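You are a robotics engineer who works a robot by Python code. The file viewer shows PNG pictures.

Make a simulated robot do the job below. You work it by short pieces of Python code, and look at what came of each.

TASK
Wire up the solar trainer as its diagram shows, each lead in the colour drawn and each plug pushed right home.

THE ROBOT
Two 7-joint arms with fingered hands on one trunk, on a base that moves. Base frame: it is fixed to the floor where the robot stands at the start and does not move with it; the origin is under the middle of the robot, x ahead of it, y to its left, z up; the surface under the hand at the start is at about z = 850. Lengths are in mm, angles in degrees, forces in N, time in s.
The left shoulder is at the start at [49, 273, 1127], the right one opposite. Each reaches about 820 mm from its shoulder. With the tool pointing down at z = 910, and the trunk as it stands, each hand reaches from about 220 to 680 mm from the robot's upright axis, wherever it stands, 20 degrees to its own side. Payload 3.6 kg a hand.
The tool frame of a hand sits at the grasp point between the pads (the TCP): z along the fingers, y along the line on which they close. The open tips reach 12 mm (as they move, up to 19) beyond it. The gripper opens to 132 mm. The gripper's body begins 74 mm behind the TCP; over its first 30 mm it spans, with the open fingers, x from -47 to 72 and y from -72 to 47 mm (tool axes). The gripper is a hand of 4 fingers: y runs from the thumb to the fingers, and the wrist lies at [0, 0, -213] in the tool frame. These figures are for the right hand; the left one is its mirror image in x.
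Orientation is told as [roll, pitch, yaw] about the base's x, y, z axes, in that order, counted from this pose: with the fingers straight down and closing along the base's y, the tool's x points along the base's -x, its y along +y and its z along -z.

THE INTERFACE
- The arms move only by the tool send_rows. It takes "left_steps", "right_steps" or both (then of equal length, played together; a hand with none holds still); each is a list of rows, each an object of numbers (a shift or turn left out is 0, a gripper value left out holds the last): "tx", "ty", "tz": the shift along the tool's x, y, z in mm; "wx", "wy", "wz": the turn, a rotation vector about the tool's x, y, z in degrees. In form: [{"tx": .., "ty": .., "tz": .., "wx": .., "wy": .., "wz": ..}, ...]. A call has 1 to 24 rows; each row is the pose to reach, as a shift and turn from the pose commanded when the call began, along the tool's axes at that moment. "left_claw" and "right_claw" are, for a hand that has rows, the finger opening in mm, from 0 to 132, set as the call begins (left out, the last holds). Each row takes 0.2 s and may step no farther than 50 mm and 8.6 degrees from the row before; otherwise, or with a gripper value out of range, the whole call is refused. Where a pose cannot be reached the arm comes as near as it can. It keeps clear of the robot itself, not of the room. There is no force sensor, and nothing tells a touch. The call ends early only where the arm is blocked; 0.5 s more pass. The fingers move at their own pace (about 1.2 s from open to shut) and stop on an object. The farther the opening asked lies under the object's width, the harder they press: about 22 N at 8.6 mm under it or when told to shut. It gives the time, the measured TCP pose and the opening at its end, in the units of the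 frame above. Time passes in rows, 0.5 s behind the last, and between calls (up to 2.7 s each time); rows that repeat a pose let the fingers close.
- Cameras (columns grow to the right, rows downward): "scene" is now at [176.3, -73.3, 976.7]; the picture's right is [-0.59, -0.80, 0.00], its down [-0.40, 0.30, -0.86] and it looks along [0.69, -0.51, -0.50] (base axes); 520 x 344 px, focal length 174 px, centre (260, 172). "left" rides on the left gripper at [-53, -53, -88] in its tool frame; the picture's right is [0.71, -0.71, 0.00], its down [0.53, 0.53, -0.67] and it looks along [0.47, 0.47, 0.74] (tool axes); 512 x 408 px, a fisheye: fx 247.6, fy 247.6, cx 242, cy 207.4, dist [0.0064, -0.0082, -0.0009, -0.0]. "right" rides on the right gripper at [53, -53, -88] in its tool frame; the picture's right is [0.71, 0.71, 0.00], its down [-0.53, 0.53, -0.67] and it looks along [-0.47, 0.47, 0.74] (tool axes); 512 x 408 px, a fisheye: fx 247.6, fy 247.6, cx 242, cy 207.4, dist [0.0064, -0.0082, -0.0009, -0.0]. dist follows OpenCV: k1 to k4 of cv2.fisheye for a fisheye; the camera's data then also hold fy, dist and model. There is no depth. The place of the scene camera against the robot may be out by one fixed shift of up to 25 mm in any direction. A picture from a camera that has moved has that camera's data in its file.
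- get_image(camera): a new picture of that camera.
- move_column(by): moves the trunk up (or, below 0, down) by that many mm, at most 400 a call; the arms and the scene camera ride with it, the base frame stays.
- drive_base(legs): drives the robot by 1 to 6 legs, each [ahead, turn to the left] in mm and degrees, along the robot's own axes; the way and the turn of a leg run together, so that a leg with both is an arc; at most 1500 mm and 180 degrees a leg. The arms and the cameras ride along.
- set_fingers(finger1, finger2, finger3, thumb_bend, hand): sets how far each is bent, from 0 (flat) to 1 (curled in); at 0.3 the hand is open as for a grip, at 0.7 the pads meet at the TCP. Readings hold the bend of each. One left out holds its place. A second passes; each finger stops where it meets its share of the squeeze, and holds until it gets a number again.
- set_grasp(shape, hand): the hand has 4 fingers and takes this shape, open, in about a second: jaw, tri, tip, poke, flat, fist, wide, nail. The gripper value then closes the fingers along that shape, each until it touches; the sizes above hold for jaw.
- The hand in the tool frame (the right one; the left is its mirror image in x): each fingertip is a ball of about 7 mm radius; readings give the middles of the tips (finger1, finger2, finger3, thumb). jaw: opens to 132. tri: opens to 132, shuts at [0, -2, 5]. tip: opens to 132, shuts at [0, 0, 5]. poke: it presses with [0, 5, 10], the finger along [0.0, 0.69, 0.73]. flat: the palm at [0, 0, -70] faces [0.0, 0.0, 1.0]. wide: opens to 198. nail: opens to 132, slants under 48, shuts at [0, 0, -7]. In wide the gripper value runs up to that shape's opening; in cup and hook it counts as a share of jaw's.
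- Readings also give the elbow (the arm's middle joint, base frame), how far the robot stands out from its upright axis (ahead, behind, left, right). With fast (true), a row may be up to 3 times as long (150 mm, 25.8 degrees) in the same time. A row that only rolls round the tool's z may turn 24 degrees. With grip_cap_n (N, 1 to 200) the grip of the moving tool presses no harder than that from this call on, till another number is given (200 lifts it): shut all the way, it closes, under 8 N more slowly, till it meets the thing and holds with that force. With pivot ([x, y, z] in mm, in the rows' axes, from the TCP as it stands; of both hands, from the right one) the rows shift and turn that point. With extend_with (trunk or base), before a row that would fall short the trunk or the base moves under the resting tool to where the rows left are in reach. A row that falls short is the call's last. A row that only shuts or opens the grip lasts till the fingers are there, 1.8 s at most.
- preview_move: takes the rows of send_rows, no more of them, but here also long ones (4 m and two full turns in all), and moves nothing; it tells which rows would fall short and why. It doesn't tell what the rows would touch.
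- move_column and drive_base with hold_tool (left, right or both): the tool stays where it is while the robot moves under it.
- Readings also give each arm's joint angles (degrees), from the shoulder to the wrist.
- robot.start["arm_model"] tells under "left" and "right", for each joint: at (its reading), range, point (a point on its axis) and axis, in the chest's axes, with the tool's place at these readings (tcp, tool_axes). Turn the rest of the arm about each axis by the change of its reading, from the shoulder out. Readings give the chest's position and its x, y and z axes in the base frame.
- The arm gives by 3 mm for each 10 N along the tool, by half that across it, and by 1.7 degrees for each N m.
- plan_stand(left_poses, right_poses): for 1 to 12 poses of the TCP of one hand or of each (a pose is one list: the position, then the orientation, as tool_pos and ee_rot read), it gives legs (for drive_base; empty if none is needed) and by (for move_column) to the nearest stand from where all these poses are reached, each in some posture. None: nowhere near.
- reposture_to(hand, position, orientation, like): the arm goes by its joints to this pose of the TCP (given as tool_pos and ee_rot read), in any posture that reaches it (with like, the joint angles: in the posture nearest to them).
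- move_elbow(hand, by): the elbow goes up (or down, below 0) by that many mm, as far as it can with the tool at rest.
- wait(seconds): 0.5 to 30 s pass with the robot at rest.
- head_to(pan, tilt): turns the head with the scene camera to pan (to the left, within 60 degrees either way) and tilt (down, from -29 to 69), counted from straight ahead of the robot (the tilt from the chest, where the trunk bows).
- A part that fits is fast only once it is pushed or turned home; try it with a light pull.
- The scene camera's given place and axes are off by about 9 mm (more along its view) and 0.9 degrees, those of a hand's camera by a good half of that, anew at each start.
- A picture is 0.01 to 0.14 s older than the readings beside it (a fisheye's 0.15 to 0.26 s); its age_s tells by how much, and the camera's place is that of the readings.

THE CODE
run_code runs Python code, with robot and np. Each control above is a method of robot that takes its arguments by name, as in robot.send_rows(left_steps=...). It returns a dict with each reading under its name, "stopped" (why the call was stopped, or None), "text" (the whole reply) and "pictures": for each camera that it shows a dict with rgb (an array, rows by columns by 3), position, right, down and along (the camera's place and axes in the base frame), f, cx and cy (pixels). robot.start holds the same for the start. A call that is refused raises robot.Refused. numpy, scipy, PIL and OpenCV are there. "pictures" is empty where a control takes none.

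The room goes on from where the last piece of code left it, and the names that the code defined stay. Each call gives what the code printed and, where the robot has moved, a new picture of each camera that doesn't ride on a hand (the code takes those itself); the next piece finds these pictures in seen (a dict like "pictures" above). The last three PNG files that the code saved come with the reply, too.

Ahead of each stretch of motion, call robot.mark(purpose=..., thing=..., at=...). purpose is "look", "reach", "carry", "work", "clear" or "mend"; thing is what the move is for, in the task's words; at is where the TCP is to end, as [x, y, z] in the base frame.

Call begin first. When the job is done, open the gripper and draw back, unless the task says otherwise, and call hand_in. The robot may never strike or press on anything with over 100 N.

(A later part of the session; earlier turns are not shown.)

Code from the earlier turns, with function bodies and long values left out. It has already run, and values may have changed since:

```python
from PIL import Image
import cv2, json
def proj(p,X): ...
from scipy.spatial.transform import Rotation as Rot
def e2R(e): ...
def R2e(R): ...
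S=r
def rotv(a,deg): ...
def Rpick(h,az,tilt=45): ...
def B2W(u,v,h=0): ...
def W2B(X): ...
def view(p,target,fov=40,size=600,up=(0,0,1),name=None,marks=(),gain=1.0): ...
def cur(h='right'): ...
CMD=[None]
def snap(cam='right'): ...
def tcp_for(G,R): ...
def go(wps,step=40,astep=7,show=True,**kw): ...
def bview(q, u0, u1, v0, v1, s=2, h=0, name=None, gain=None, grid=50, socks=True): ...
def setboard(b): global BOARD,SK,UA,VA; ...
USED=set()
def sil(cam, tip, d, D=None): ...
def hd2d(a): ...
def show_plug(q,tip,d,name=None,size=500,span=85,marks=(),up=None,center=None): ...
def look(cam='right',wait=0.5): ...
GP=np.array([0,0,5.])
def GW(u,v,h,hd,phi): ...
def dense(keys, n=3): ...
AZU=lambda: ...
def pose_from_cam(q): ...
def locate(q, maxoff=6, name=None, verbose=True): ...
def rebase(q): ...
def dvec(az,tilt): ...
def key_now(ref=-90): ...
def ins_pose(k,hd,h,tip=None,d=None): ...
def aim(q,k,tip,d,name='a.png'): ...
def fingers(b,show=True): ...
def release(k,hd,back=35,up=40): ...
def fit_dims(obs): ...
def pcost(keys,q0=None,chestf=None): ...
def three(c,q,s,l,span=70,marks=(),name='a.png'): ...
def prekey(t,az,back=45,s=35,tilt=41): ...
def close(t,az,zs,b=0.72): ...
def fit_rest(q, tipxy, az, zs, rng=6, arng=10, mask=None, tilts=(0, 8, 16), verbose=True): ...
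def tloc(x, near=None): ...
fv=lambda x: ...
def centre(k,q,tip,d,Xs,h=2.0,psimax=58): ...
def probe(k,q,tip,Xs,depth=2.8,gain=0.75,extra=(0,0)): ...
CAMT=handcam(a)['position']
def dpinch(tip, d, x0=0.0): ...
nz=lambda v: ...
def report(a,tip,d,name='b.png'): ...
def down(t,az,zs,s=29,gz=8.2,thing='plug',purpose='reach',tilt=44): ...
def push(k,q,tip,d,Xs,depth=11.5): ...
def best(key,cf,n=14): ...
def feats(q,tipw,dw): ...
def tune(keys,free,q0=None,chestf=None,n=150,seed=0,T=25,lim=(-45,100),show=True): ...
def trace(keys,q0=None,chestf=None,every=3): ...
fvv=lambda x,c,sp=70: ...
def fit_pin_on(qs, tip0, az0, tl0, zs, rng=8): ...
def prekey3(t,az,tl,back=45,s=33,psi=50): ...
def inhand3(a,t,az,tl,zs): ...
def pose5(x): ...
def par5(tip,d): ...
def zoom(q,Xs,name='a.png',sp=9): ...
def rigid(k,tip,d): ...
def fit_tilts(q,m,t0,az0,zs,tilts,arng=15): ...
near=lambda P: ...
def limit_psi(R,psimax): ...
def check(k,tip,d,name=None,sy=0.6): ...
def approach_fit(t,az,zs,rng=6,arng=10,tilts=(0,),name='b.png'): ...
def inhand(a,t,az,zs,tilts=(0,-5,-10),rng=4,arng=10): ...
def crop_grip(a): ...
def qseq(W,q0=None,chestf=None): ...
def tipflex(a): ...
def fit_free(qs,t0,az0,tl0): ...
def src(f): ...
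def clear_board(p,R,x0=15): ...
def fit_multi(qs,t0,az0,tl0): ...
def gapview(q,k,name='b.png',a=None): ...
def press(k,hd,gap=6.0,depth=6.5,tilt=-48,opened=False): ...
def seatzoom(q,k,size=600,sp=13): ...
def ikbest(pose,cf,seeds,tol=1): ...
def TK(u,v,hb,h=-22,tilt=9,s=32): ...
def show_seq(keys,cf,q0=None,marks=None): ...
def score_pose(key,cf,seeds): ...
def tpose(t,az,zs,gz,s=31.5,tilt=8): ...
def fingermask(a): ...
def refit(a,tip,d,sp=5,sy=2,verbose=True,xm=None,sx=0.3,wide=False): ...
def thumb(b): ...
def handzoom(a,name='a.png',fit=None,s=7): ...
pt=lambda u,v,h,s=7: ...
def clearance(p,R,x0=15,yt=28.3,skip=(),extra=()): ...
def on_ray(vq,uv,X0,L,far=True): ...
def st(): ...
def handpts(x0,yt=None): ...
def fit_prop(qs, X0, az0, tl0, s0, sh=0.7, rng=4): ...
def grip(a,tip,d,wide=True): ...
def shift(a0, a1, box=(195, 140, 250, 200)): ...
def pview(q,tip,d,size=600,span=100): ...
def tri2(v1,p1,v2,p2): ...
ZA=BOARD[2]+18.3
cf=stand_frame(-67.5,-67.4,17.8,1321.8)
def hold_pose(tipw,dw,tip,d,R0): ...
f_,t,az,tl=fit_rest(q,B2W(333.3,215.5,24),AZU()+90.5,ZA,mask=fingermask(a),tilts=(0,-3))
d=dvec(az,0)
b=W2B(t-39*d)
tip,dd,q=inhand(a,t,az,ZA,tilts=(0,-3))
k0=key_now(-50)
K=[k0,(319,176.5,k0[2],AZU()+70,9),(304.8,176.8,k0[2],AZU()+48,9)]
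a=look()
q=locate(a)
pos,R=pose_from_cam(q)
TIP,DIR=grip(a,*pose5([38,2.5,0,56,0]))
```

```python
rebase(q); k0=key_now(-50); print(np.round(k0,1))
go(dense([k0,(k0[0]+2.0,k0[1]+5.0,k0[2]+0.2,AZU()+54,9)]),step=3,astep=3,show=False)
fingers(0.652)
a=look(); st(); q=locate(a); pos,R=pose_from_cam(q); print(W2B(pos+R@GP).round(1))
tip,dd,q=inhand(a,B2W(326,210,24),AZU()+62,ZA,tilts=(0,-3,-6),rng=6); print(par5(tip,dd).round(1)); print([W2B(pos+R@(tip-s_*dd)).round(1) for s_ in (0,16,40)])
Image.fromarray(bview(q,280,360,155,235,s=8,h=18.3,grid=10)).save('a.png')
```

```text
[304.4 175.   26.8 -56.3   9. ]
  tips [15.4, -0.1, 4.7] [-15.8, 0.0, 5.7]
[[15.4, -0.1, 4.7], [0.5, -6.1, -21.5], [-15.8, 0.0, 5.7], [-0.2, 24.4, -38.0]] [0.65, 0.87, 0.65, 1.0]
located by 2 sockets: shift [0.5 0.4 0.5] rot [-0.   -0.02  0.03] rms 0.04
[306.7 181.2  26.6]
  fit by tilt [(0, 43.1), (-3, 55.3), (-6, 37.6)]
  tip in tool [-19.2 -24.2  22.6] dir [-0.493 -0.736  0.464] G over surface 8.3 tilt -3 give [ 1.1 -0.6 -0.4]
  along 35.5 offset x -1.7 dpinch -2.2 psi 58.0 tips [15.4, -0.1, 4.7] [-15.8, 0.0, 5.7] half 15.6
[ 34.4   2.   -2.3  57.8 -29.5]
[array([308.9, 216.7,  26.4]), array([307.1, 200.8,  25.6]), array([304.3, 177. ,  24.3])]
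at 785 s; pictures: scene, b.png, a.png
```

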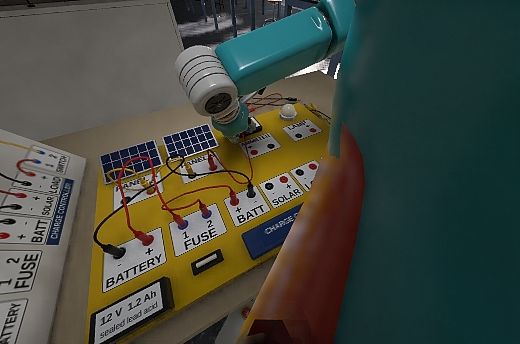

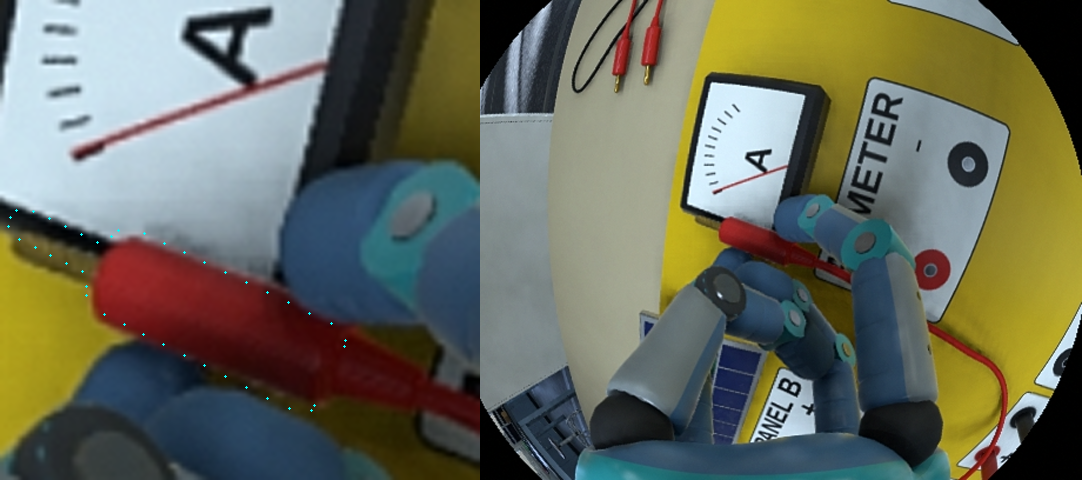

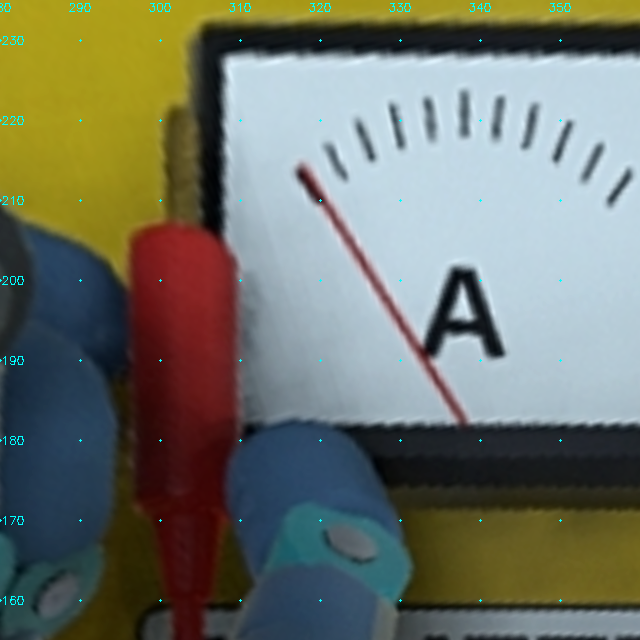

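```python
f_,t,az,tl=fit_rest(q,B2W(306,215,24),AZU()+90,ZA,mask=fingermask(a),tilts=(3,0,-3),rng=4); d=dvec(az,tl); print([W2B(t-s_*d).round(1) for s_ in (0,16,40,46)],round(az-AZU(),1))
t2,az2,tl2=fit_free([(q,fingermask(a),1)],t,az,tl)
pos,R=pose_from_cam(q); print('f1',W2B(pos+R@S['right_fingertips'][0]).round(1),'f3',W2B(pos+R@S['right_fingertips'][2]).round(1))
Image.fromarray(show_plug(q,t,d,size=700,span=80)).save('a.png')
```

```text
fit by tilt [(3, 59.9), (0, 61.0), (-3, 61.1)]
[array([305.9, 216. ,  26.4]), array([305.8, 200. ,  25.6]), array([305.7, 176. ,  24.3]), array([305.7, 170.1,  24. ])] 89.8
  two-view: tip [304.4 218.4  22.2] heading 89.2 tilt -3.6 axis over table at s=32 50.1 score 62.6
f1 [319.1 172.   26.9] f3 [294.2 190.9  26. ]
at 785 s; pictures: a.png
```

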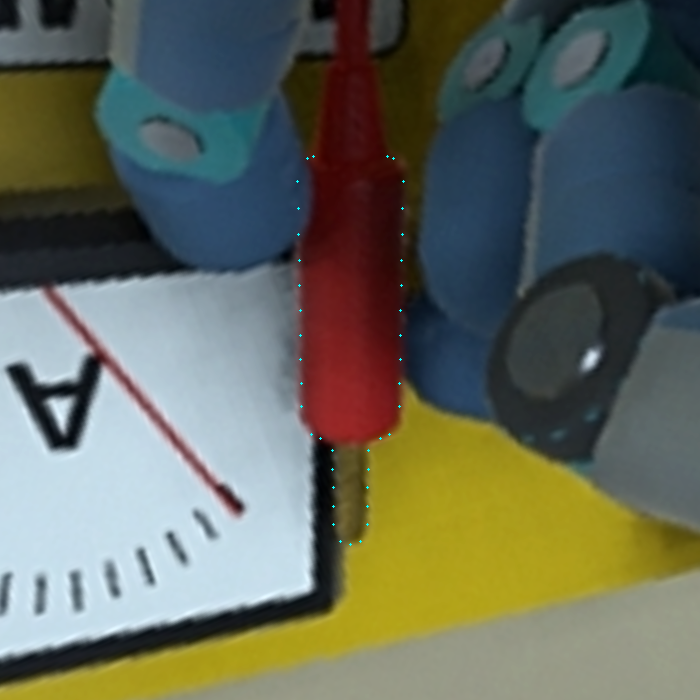

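```python
from scipy.spatial.transform import Slerp
rebase(q); p_,Rc=CMD[0]; dh=hd2d(AZU()+90)
Rf=rotv(dh,-12)@Rpick('right',AZU()+90,36); print('x axis',(Rf[:,0]@UA).round(2),(Rf[:,0]@VA).round(2),Rf[2,0].round(2))
if Rf[2,0]<0: Rf=rotv(dh,12)@Rpick('right',AZU()+90,36); print('x axis',(Rf[:,0]@UA).round(2),(Rf[:,0]@VA).round(2),Rf[2,0].round(2))
f3=np.array([-15.7,0,5.3]); A_=p_+Rc@f3; B_=B2W(293.8,183.5,21.6); sl=Slerp([0,1],Rot.from_matrix([Rc,Rf]))
wp=[]
for w in np.linspace(0,1,7)[1:]:
    Rw=sl(w).as_matrix(); wp.append((A_*(1-w)+B_*w-Rw@f3,Rw)); print(W2B(wp[-1][0]+Rw@[15.5,0,5]).round(1),end=' ')
robot.mark(purpose="reach",thing="red lead, free plug at the ammeter's left edge",at=list(wp[-1][0].round()))
go(wp,step=10,astep=7.5,show=False)
a=look(); st(); q=locate(a); pos,R=pose_from_cam(q); print('f1',W2B(pos+R@S['right_fingertips'][0]).round(1),'f3',W2B(pos+R@S['right_fingertips'][2]).round(1))
tip,dd,q=inhand(a,t,az,ZA,tilts=(3,0,-3),rng=4); print(par5(tip,dd).round(1)); print([W2B(pos+R@(tip-s_*dd)).round(1) for s_ in (0,16,40)])
```

```text
x axis 0.98 -0.0 0.21
[320.9 173.6  26.9] [322.3 175.3  27.2] [323.4 177.2  27.5] [324.  179.2  27.8] [324.3 181.2  28.1] [324.3 183.3  28.3] [[15.4, -0.1, 4.7], [-0.1, -5.2, -22.4], [-14.9, 0.7, 5.4], [0.0, 23.8, -38.1]] [0.65, 0.86, 0.65, 1.0]
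located by 4 sockets: shift [-0.3 -0.8  0.6] rot [0.04 0.01 0.02] rms 0.05
f1 [324.  183.4  29.1] f3 [294.5 183.2  21.9]
  fit by tilt [(3, 57.0), (0, 56.8), (-3, 58.5)]
  tip in tool [ -5.2 -26.3  21.9] dir [-0.091 -0.845  0.527] G over surface 7.3 tilt -3 give [0.2 0.1 0.5]
  along 31.6 offset x -2.3 dpinch -3.9 psi 58.0 tips [15.4, -0.1, 4.7] [-14.9, 0.7, 5.4] half 15.15
[31.3  0.4 -2.4 58.1 -5.2]
[array([303.5, 214.6,  26.4]), array([305.1, 198.8,  25.6]), array([307.6, 174.9,  24.3])]
at 787 s; pictures: scene, b.png
```

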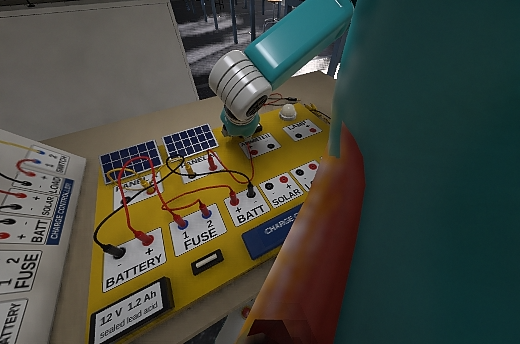

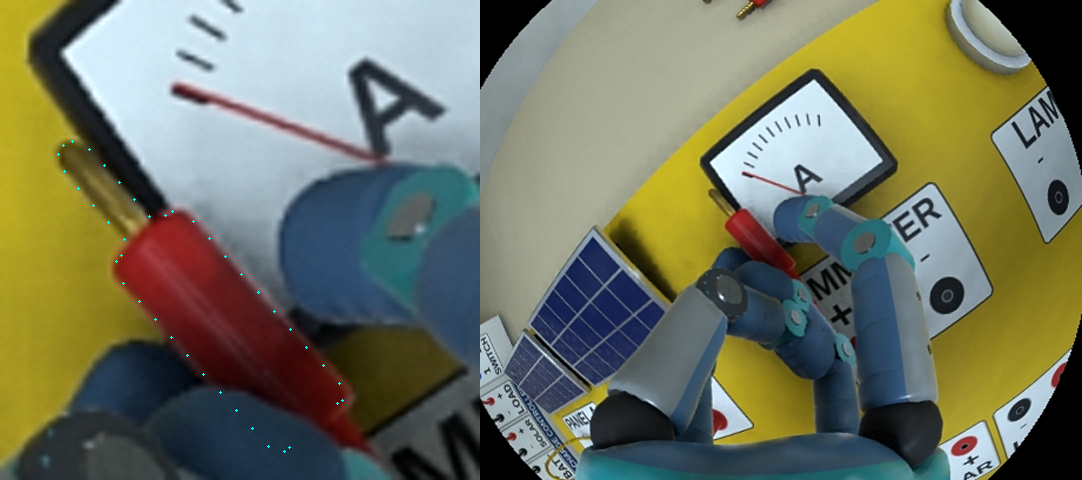

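```python
fingers(0.666)
p_,Rc=CMD[0]; G1=p_+Rc@GP-1.6*UA-[0,0,0.6]; R1=rotv([0,0,1],3)@rotv(dh,-12)@Rpick('right',AZU()+90,39.5)
print(R1[2,0].round(2))
go([(tcp_for(G1,R1),R1)],show=False)
fingers(0.681)
a=look(); st(); TIP,DIR=grip(a,*pose5([31.3,0.8,0,54.5,-1]))
```

```text
tips [12.1, 0.2, 5.0] [-14.1, -0.9, 4.6]
0.21
  tips [10.4, -0.5, 5.5] [-10.5, -0.3, 5.8]
[[10.4, -0.5, 5.5], [0.1, -6.0, -22.0], [-11.1, 0.5, 6.9], [-0.3, 23.0, -37.4]] [0.68, 0.87, 0.67, 1.0]
  refit along,delta,x,psi,yaw [32.1  0.2 -0.5 51.7 -0.9] tip [ -1.  -25.1  25.1] score 53.7
  along 32.1 offset x -0.5 dpinch -0.7 psi 52.0 tips [10.4, -0.5, 5.5] [-11.1, 0.5, 6.9] half 10.75
at 791 s; pictures: scene, b.png
```

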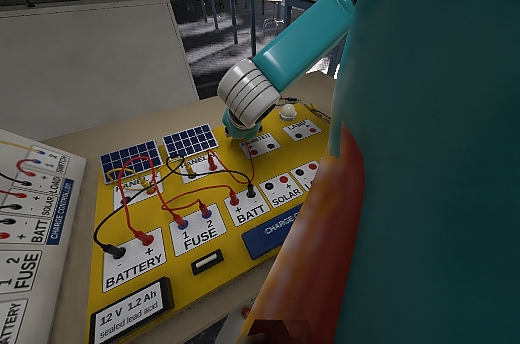

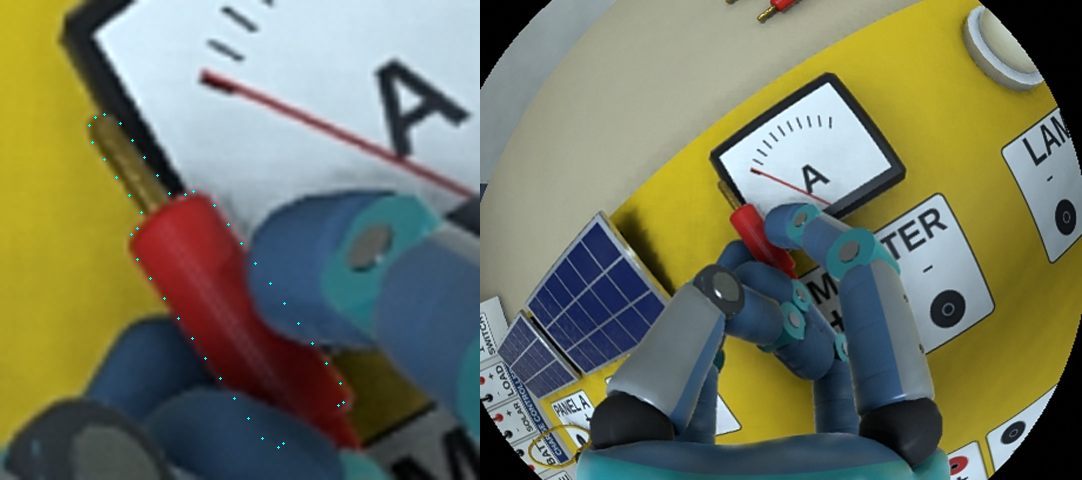

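```python
k='AM+'; hd=AZU()+35; k0=key_now(-17); print(np.round(k0))
K=[k0,(306,178,48,AZU()+88,10),(308,155,70,AZU()+68,38),(312,128,68,AZU()+47,72),(313,112,50,hd,96)]
show_seq(K,cf)
for kk in K[1:]: print(clearance(*GW(*kk),x0=11))
print(clearance(*ins_pose(k,hd,-8),x0=11))
```

```text
[308. 183.  25. -12.   5.]
    [306 178  48 -17  10] [ 23  65 -67 124  10 -81 -70] min|q6| 78 step 6 err 0 margin 20 elbow [568  74 339]
    [308 155  70 -37  38] [ 26  70 -54 120  54 -78 -70] min|q6| 78 step 9 err 0 margin 20 elbow [571  88 371]
    [312 128  68 -58  72] [ 15  74 -42 105  96 -63 -85] min|q6| 63 step 7 err 0 margin 26 elbow [605  61 378]
    [313 112  50 -70  96] [   3   67  -34   90  121  -63 -106] min|q6| 62 step 7 err 0 margin 43 elbow [617  24 336]
[('ammeter', (20.6, 'f1')), ('board', (40.6, 'f1')), ('panel', (55.2, 'f3'))]
[('ammeter', (44.9, 'f3')), ('board', (62.5, 'f1')), ('panel', (73.7, 'f3'))]
[('ammeter', (53.7, 'f3')), ('board', (60.6, 'f1')), ('lamp', (74.2, 'camera'))]
[('ammeter', (40.1, 'thumb')), ('lamp', (40.5, 'camera')), ('board', (42.7, 'f1'))]
[('board', (16.6, 'f3')), ('ammeter', (18.2, 'thumb')), ('lamp', (36.8, 'palm'))]
at 791 s; pictures: none, as the robot has not moved
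```

```python
robot.mark(purpose="carry",thing="red lead plug to AMMETER +",at=list(ins_pose(k,hd,13)[0].round()))
p_,Rc=CMD[0]
wp=[(p_+[0,0,10],Rc)]+dense([(307,181,38,k0[3],7)]+K[1:])[1:-1]+[ins_pose(k,hd,15)]
go(wp,step=16,astep=6,show=False)
a=look(); q=locate(a); st(); TIP,DIR=grip(a,TIP,DIR); Xs=aim(q,k,TIP,DIR,'a.png')
```

```text
located by 4 sockets: shift [-0.3 -0.3 -0.8] rot [-0.07 -0.02  0.07] rms 0.05
[[10.8, 0.0, 5.0], [0.1, -6.0, -22.0], [-11.1, 0.5, 6.9], [-0.1, 23.4, -38.6]] [0.68, 0.87, 0.67, 1.0]
  refit along,delta,x,psi,yaw [31.6 -0.4  0.  57.1  0.2] tip [  0.1 -26.7  21.8] score 49.7
  along 31.6 offset x 0.0 dpinch -0.4 psi 57.0 tips [10.8, 0.0, 5.0] [-11.1, 0.5, 6.9] half 10.95
pin - hole [-1.24 -3.01 14.98] lean [ 0.6 -5.4]
at 796 s; pictures: scene, b.png, a.png
```

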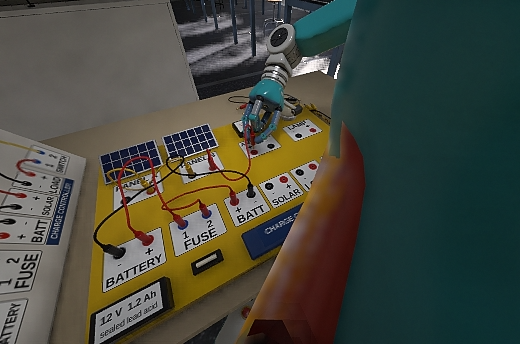

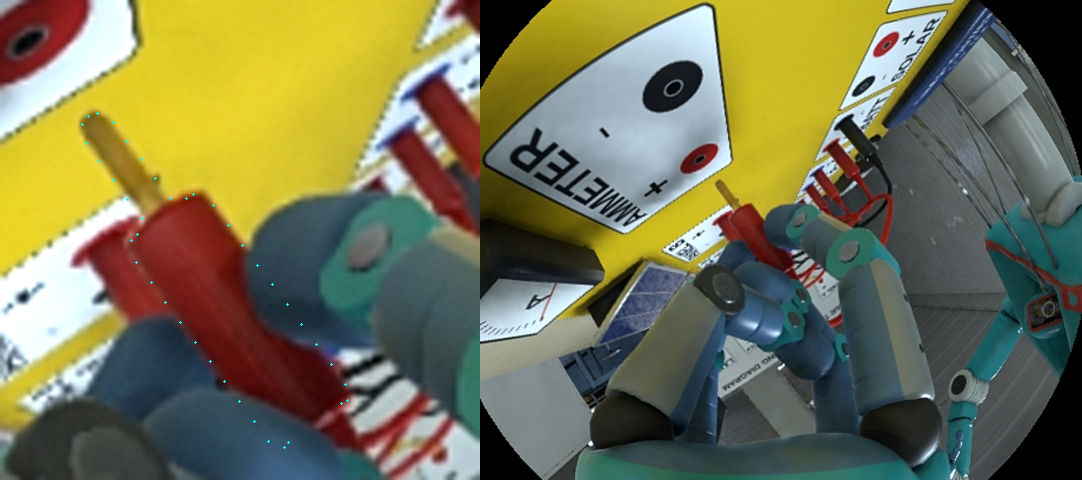

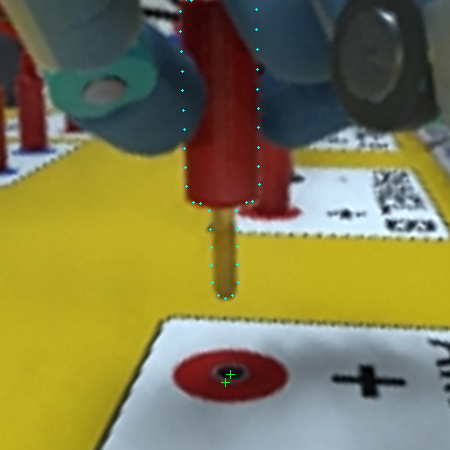

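```python
TIP,DIR=refit(a,TIP,DIR,xm=-0.6,sx=0.1)
centre(k,q,TIP,DIR,Xs,h=2.6,psimax=56)
a,q,TIP,DIR,Xs=check(k,TIP,DIR)
Image.fromarray(seatzoom(q,k,sp=12)).save('a.png')
```

```text
refit along,delta,x,psi,yaw [31.7  0.4 -0.6 57.7  1. ] tip [ -0.  -26.5  22.3] score 49.2
located by 4 sockets: shift [-0.7  0.7 -1.4] rot [ 0.    0.02 -0.02] rms 0.05
  refit along,delta,x,psi,yaw [32.   0.9 -0.7 55.3 -0. ] tip [ -0.8 -25.8  24. ] score 53.0
pin - hole [0.12 2.34 2.32] lean [0.8 1. ]
  tips [10.8, 0.0, 5.0] [-11.1, 0.5, 6.9] camera [429. 124.  37.] q [0.7, 60.5, -29.2, 83.8, 121.3, -68.8, -111.3]
at 798 s; pictures: scene, b.png, a.png
```

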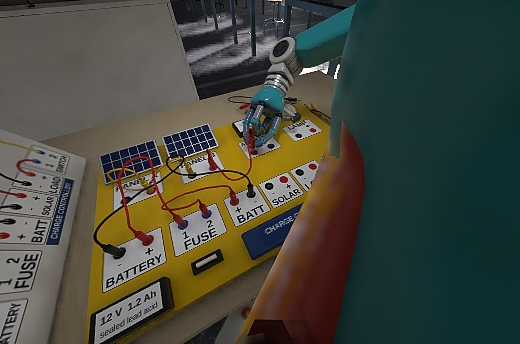

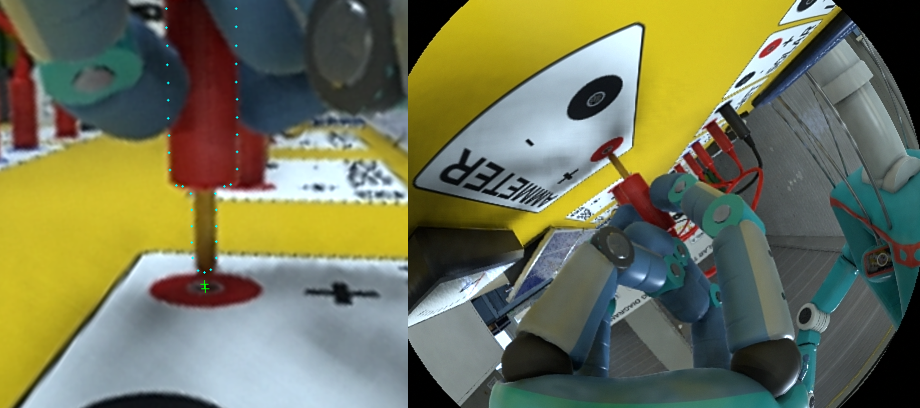

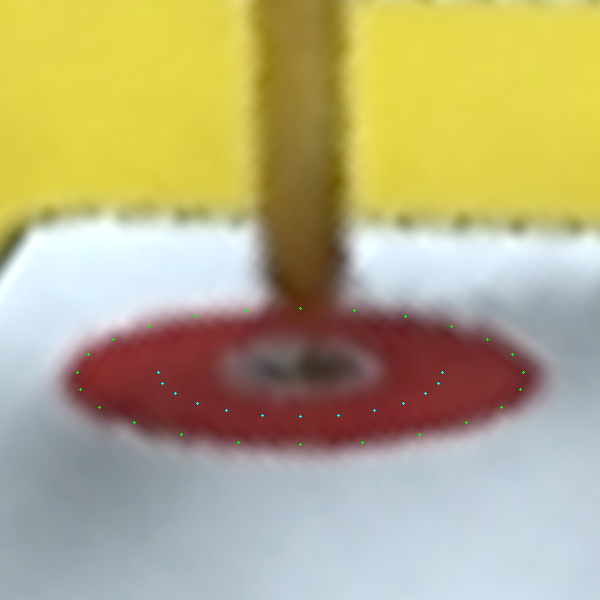

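```python
def sceneaim(k,q,tip,d,Xs,name='a.png',sp=30):
    ims=[snap('scene') for _ in range(3)]; sc=dict(ims[0]); sc['rgb']=np.mean([x['rgb'] for x in ims],0).astype(np.uint8)
    im,vq=view(sc,Xs+[0,0,14],2*np.degrees(np.arctan(sp/np.linalg.norm(Xs-sc['position']))),700,gain=1.5)
    pos,R=pose_from_cam(q); tw,dw=pos+R@tip,R@d
    for u,v in proj(vq,sil(sc['position'],tw,dw)[0]): cv2.circle(im,(int(round(u)),int(round(v))),2,(0,255,255),-1)
    for th in np.radians(np.arange(0,360,20)):
        u,v=proj(vq,Xs+9.4*np.array([np.cos(th),np.sin(th),0])); cv2.circle(im,(int(round(u)),int(round(v))),2,(0,255,0),-1)
    Image.fromarray(im).save(name); print('px per mm',round(350/sp,1),'right is',vq['right'].round(2))
sceneaim(k,q,TIP,DIR,Xs)
```

```text
px per mm 11.7 right is [-0.63 -0.78  0.  ]
at 798 s; pictures: a.png
```

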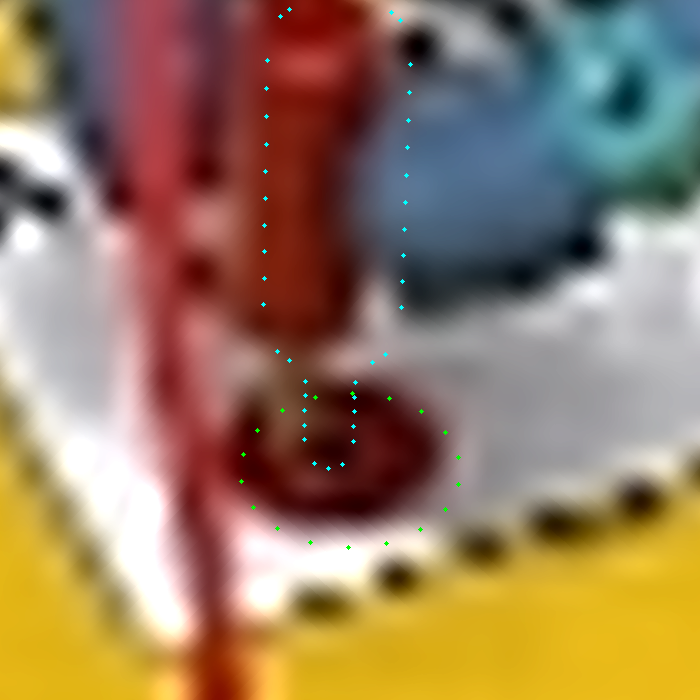

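```python
def farther(tip,mm): r=tip-CAMT; return tip+mm*r/np.linalg.norm(r)
TIP=farther(TIP,1.7); pos,R=pose_from_cam(q); e_=pos+R@TIP-Xs; print(e_.round(1),TIP.round(1))
p_,Rc=CMD[0]; go([(p_-np.r_[e_[:2],0],Rc)],show=False)
a=look(); q=locate(a); Xs=aim(q,k,TIP,DIR,'b.png'); sceneaim(k,q,TIP,DIR,Xs)
```

```text
[0.3 4.  1.8] [ -1.5 -25.4  25.4]
located by 4 sockets: shift [-0.4  0.2 -0.9] rot [ 0.02  0.03 -0.01] rms 0.04
pin - hole [-0.07 -0.43  2.16] lean [0.8 0.9]
px per mm 11.7 right is [-0.63 -0.78  0.  ]
at 799 s; pictures: scene, b.png, a.png
```

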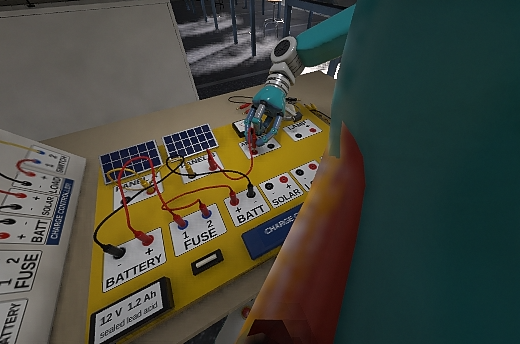

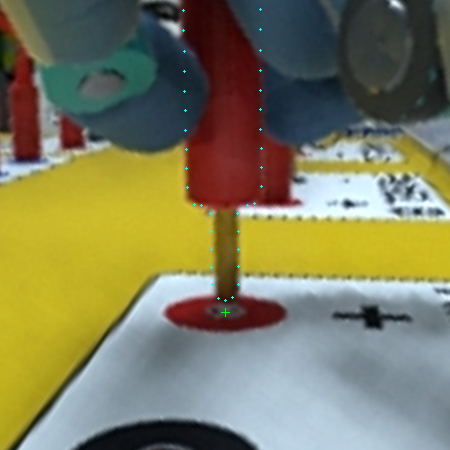

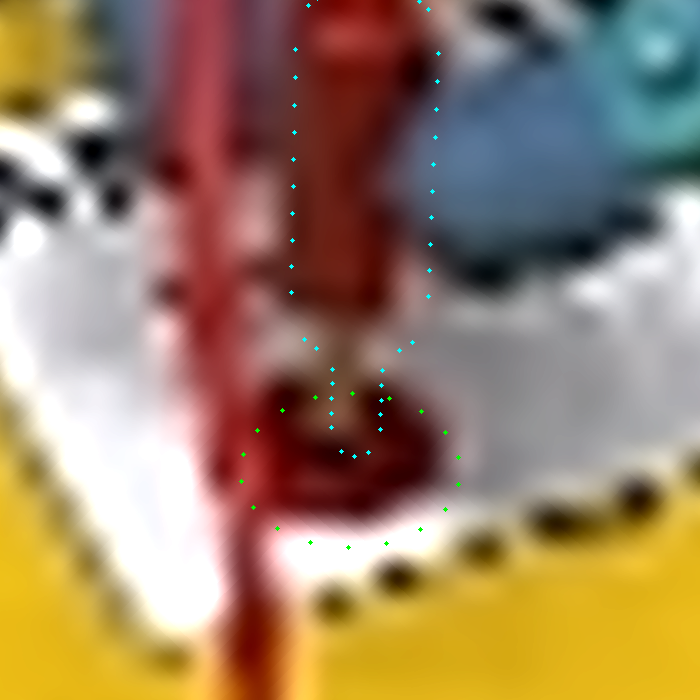

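```python
d=DIR; a,q2=probe(k,q,TIP,Xs,depth=3.0,gain=0.7)
```

```text
located by 5 sockets: shift [ 0.1  0.2 -1.7] rot [-0.02  0.03  0.05] rms 0.06
  pin - hole if rigid [ 0.3 -0.2 -3.1] tips [10.8, 0.0, 5.0] [-11.1, 0.5, 6.9]
at 800 s; pictures: scene, b.png
```

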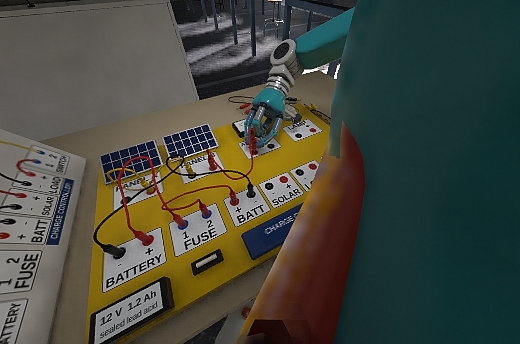

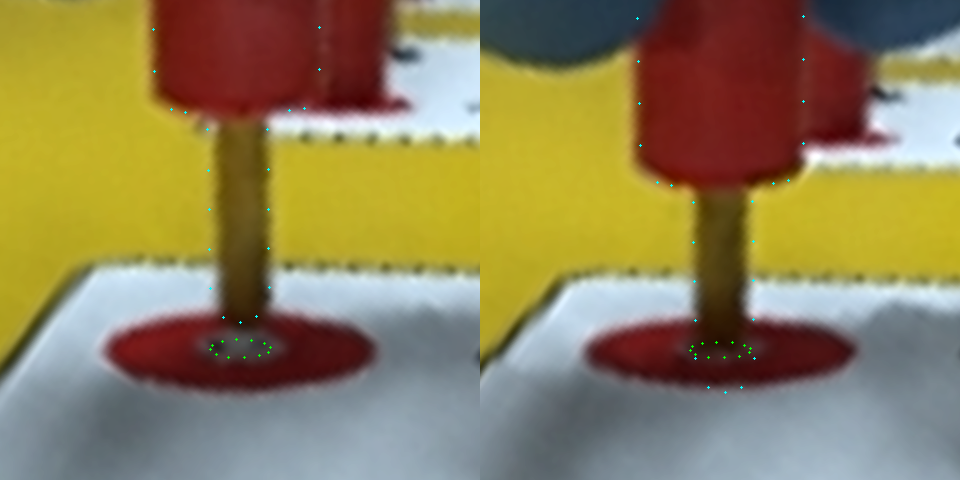

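```python
a,q3,dep=push(k,q2,TIP,DIR,Xs,7.5); gapview(q3,k,a=a)
```

```text
straighten by [0.1 0.6 0. ]
located by 5 sockets: shift [ 1.1 -0.7 -1.7] rot [-0.09 -0.    0.03] rms 0.06
  depth if rigid 6.4 tips [10.8, 0.0, 5.0] [-11.1, 0.5, 6.9] camera [432. 125.  29.]
at 802 s; pictures: scene, b.png
```

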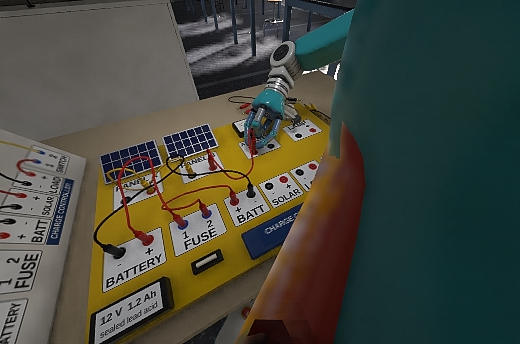

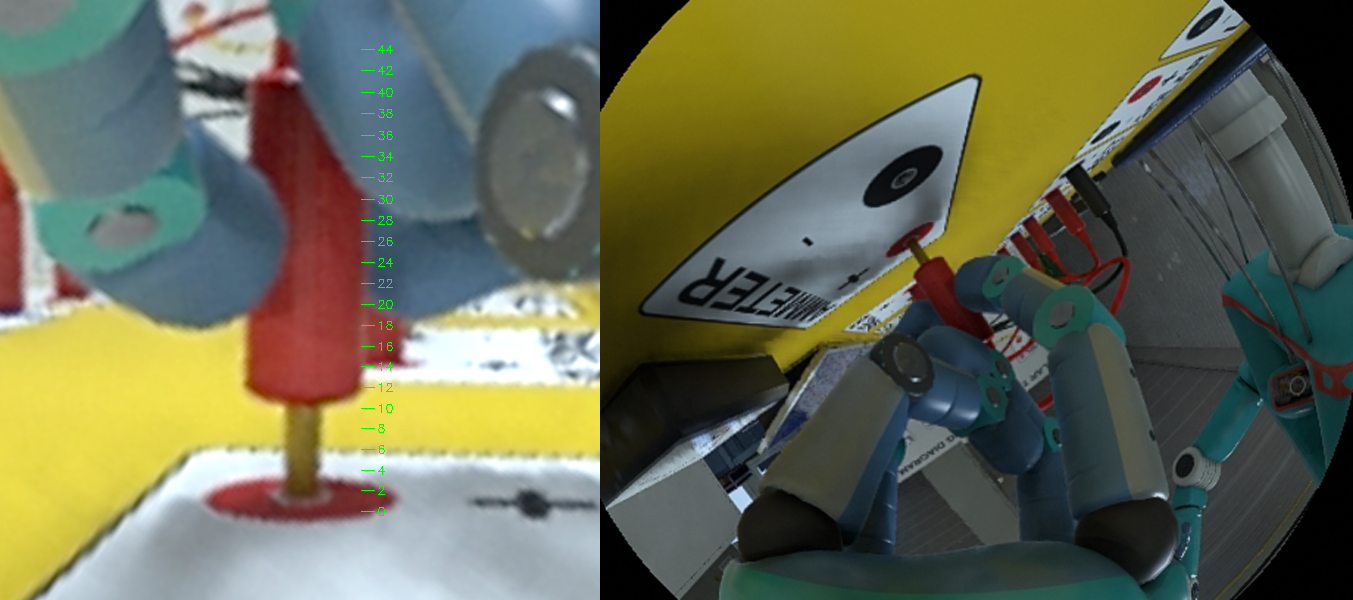

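```python
rebase(q3)
q=press(k,hd,gap=10.3)
Image.fromarray(seatzoom(q,k)).save('a.png')
```

```text
tips [2.9, 0.1, 2.6] [-7.2, 0.1, 3.1]
located by 4 sockets: shift [-1.  -0.5 -1.5] rot [0.   0.06 0.08] rms 0.08
  give [-0.4  1.4  4.9] tips [3.6, 0.1, 3.1] [-3.0, 0.4, 2.9]
at 807 s; pictures: scene, b.png, a.png
```

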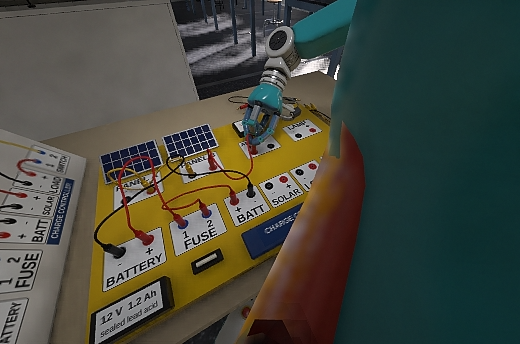

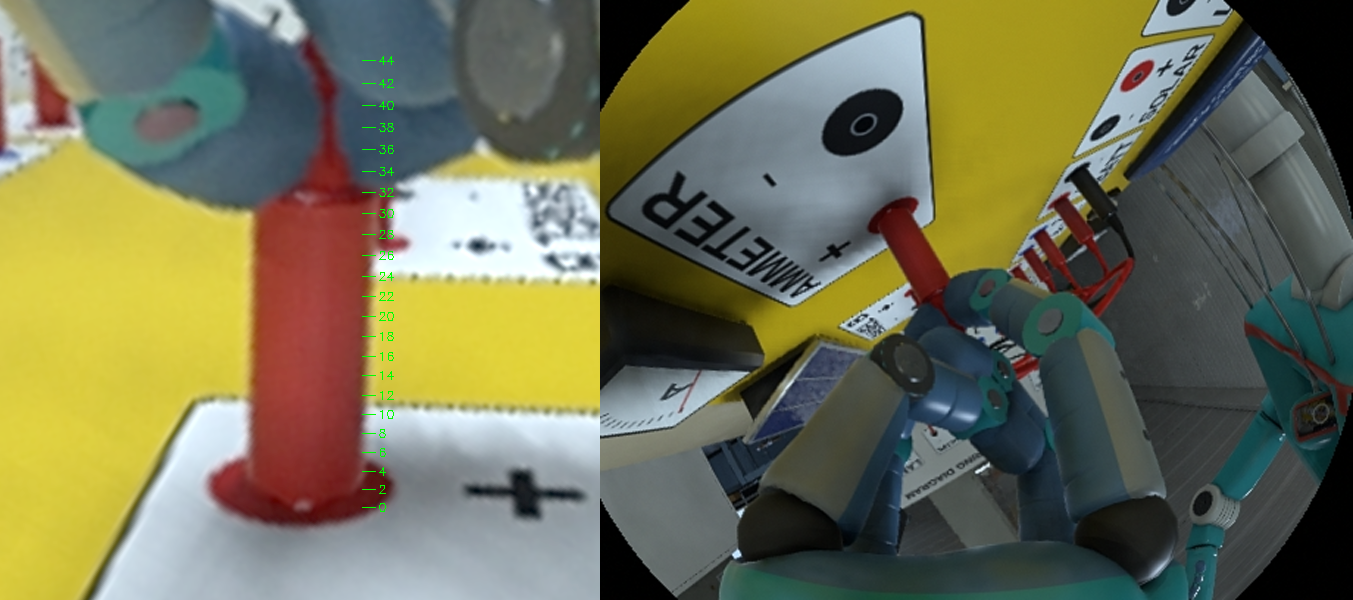

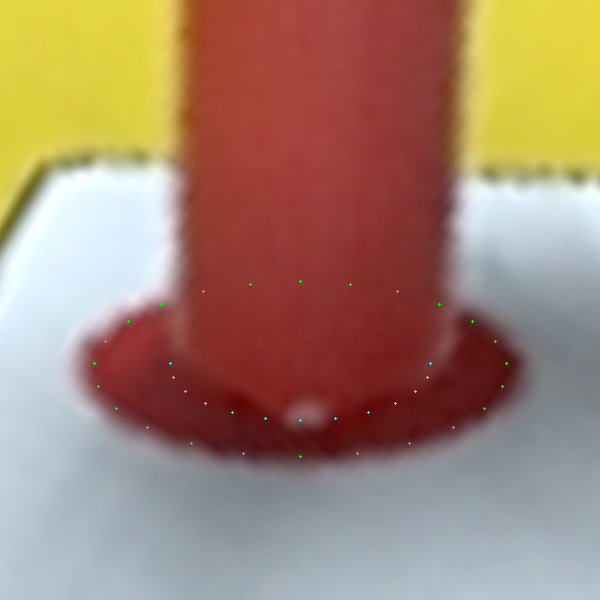

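```python
q=release(k,hd); st()
Image.fromarray(np.hstack([seatzoom(q,k),cv2.resize(q['rgb'],(753,600),interpolation=cv2.INTER_CUBIC)])).save('a.png'); print(np.round(key_now(-70)),USED)
```

```text
located by 3 sockets: shift [ 0.6 -1.3 -0.9] rot [-0.01 -0.03  0.03] rms 0.06
[[19.6, 0.0, 5.3], [0.4, -4.8, -21.5], [-20.6, 0.0, 5.8], [-0.2, 24.5, -38.3]] [0.62, 0.87, 0.62, 1.0]
[341. 129.  70. -70.  93.] {'B-', 'B+', 'A+', 'F2', 'BATTERY+', 'BATTERY-', 'F1', 'AM+', 'BATT+', 'BATT-'}
at 811 s; pictures: scene, a.png
```

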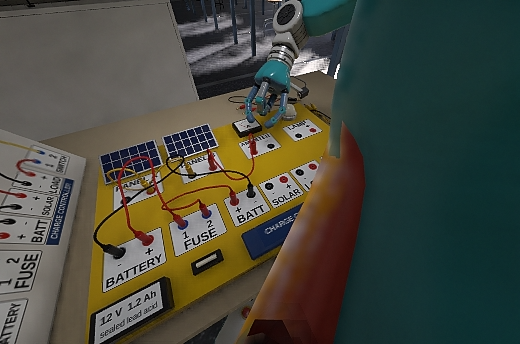

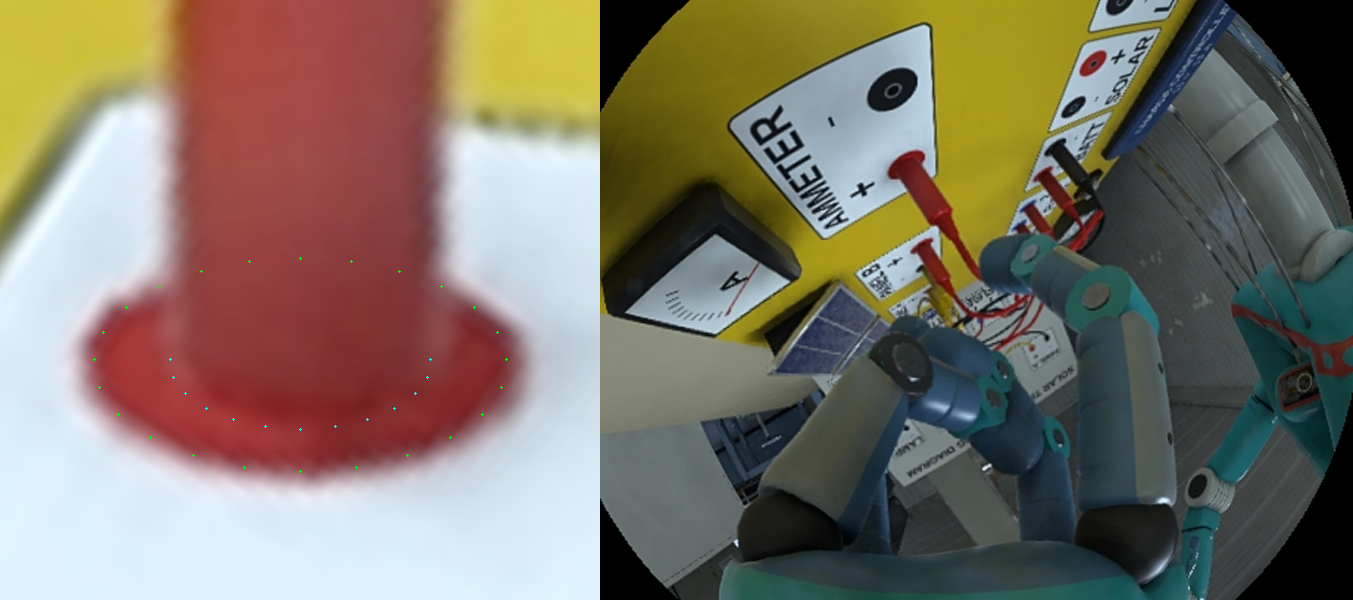

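```python
k0=key_now(-70)
KK=[k0,(400,135,125,AZU()+25,80),(540,110,140,AZU()+0,50),(670,50,110,AZU()-30,25),(705,25,20,AZU()-35,10),(711,18,-22,AZU()-35,9)]
show_seq(KK,cf)
for kk in KK[1:4]: print(clearance(*GW(*kk),x0=20))
```

```text
[400 135 125 -80  80] [-19  88 -14 107 120 -54 -92] min|q6| 54 step 7 err 0 margin 37 elbow [672  -2 453]
    [ 540  110  140 -105   50] [-54  73  28 122  78 -70 -51] min|q6| 38 step 16 err 0 margin 10 elbow [ 714 -116  450]
    [ 670   50  110 -135   25] [-53  60  28 116  56 -92 -31] min|q6| 75 step 6 err 0 margin 12 elbow [ 710 -169  399]
    [ 705   25   20 -140   10] [-39  60   3 100  45 -92 -23] min|q6| 92 step 9 err 0 margin 17 elbow [ 692 -129  356]
    [ 711   18  -22 -140    9] [-34  58  -4  92  42 -87 -24] min|q6| 87 step 4 err 0 margin 26 elbow [ 681 -124  333]
[('lamp', (94.4, 'thumb')), ('ammeter', (100.4, 'f3')), ('AM+', (109.1, 'f3'))]
[('lamp', (109.8, 'f3')), ('board', (132.5, 'f1')), ('table', (162.4, 'f1'))]
[('table', (132.4, 'f1')), ('board', (138.8, 'f2')), ('lamp', (183.4, 'f2'))]
at 811 s; pictures: none, as the robot has not moved
```

```python
robot.mark(purpose="reach",thing="long black lead, plug on the table",at=list(GW(*KK[-1])[0].round()))
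KK=[k0,(410,135,125,AZU()+22,76),(550,120,130,AZU()-2,48),(680,55,95,AZU()-30,25)]
go(dense(KK),step=42,astep=7.5)
a=look(); q=locate(a); a_far=q
Image.fromarray(bview(q,440,840,-160,340,s=2,h=-25,grid=50)).save('a.png')
Image.fromarray(cv2.resize(a['rgb'],None,fx=2,fy=2,interpolation=cv2.INTER_CUBIC)).save('b.png')
```

```text
t 814.9 stop None pos [177.8, -651.7, 948.2] [-19.7, 0.0, -44.6] q [-67.6, 130.0, -18.0, 112.1, 90.5, -16.0, -6.8] elb [215.2, -557.2, 1440.0] chest [-62.4, -67.6, 1321.3] [-67.5, -67.4, 17.8]
  meas-cmd [-0.2 -0.  -2. ] [ 0.2 -0.2  0. ]
located by 6 sockets: shift [-0.2  0.5 -0.1] rot [ 0.   -0.05  0.03] rms 0.07
at 815 s; pictures: scene, a.png, b.png
```

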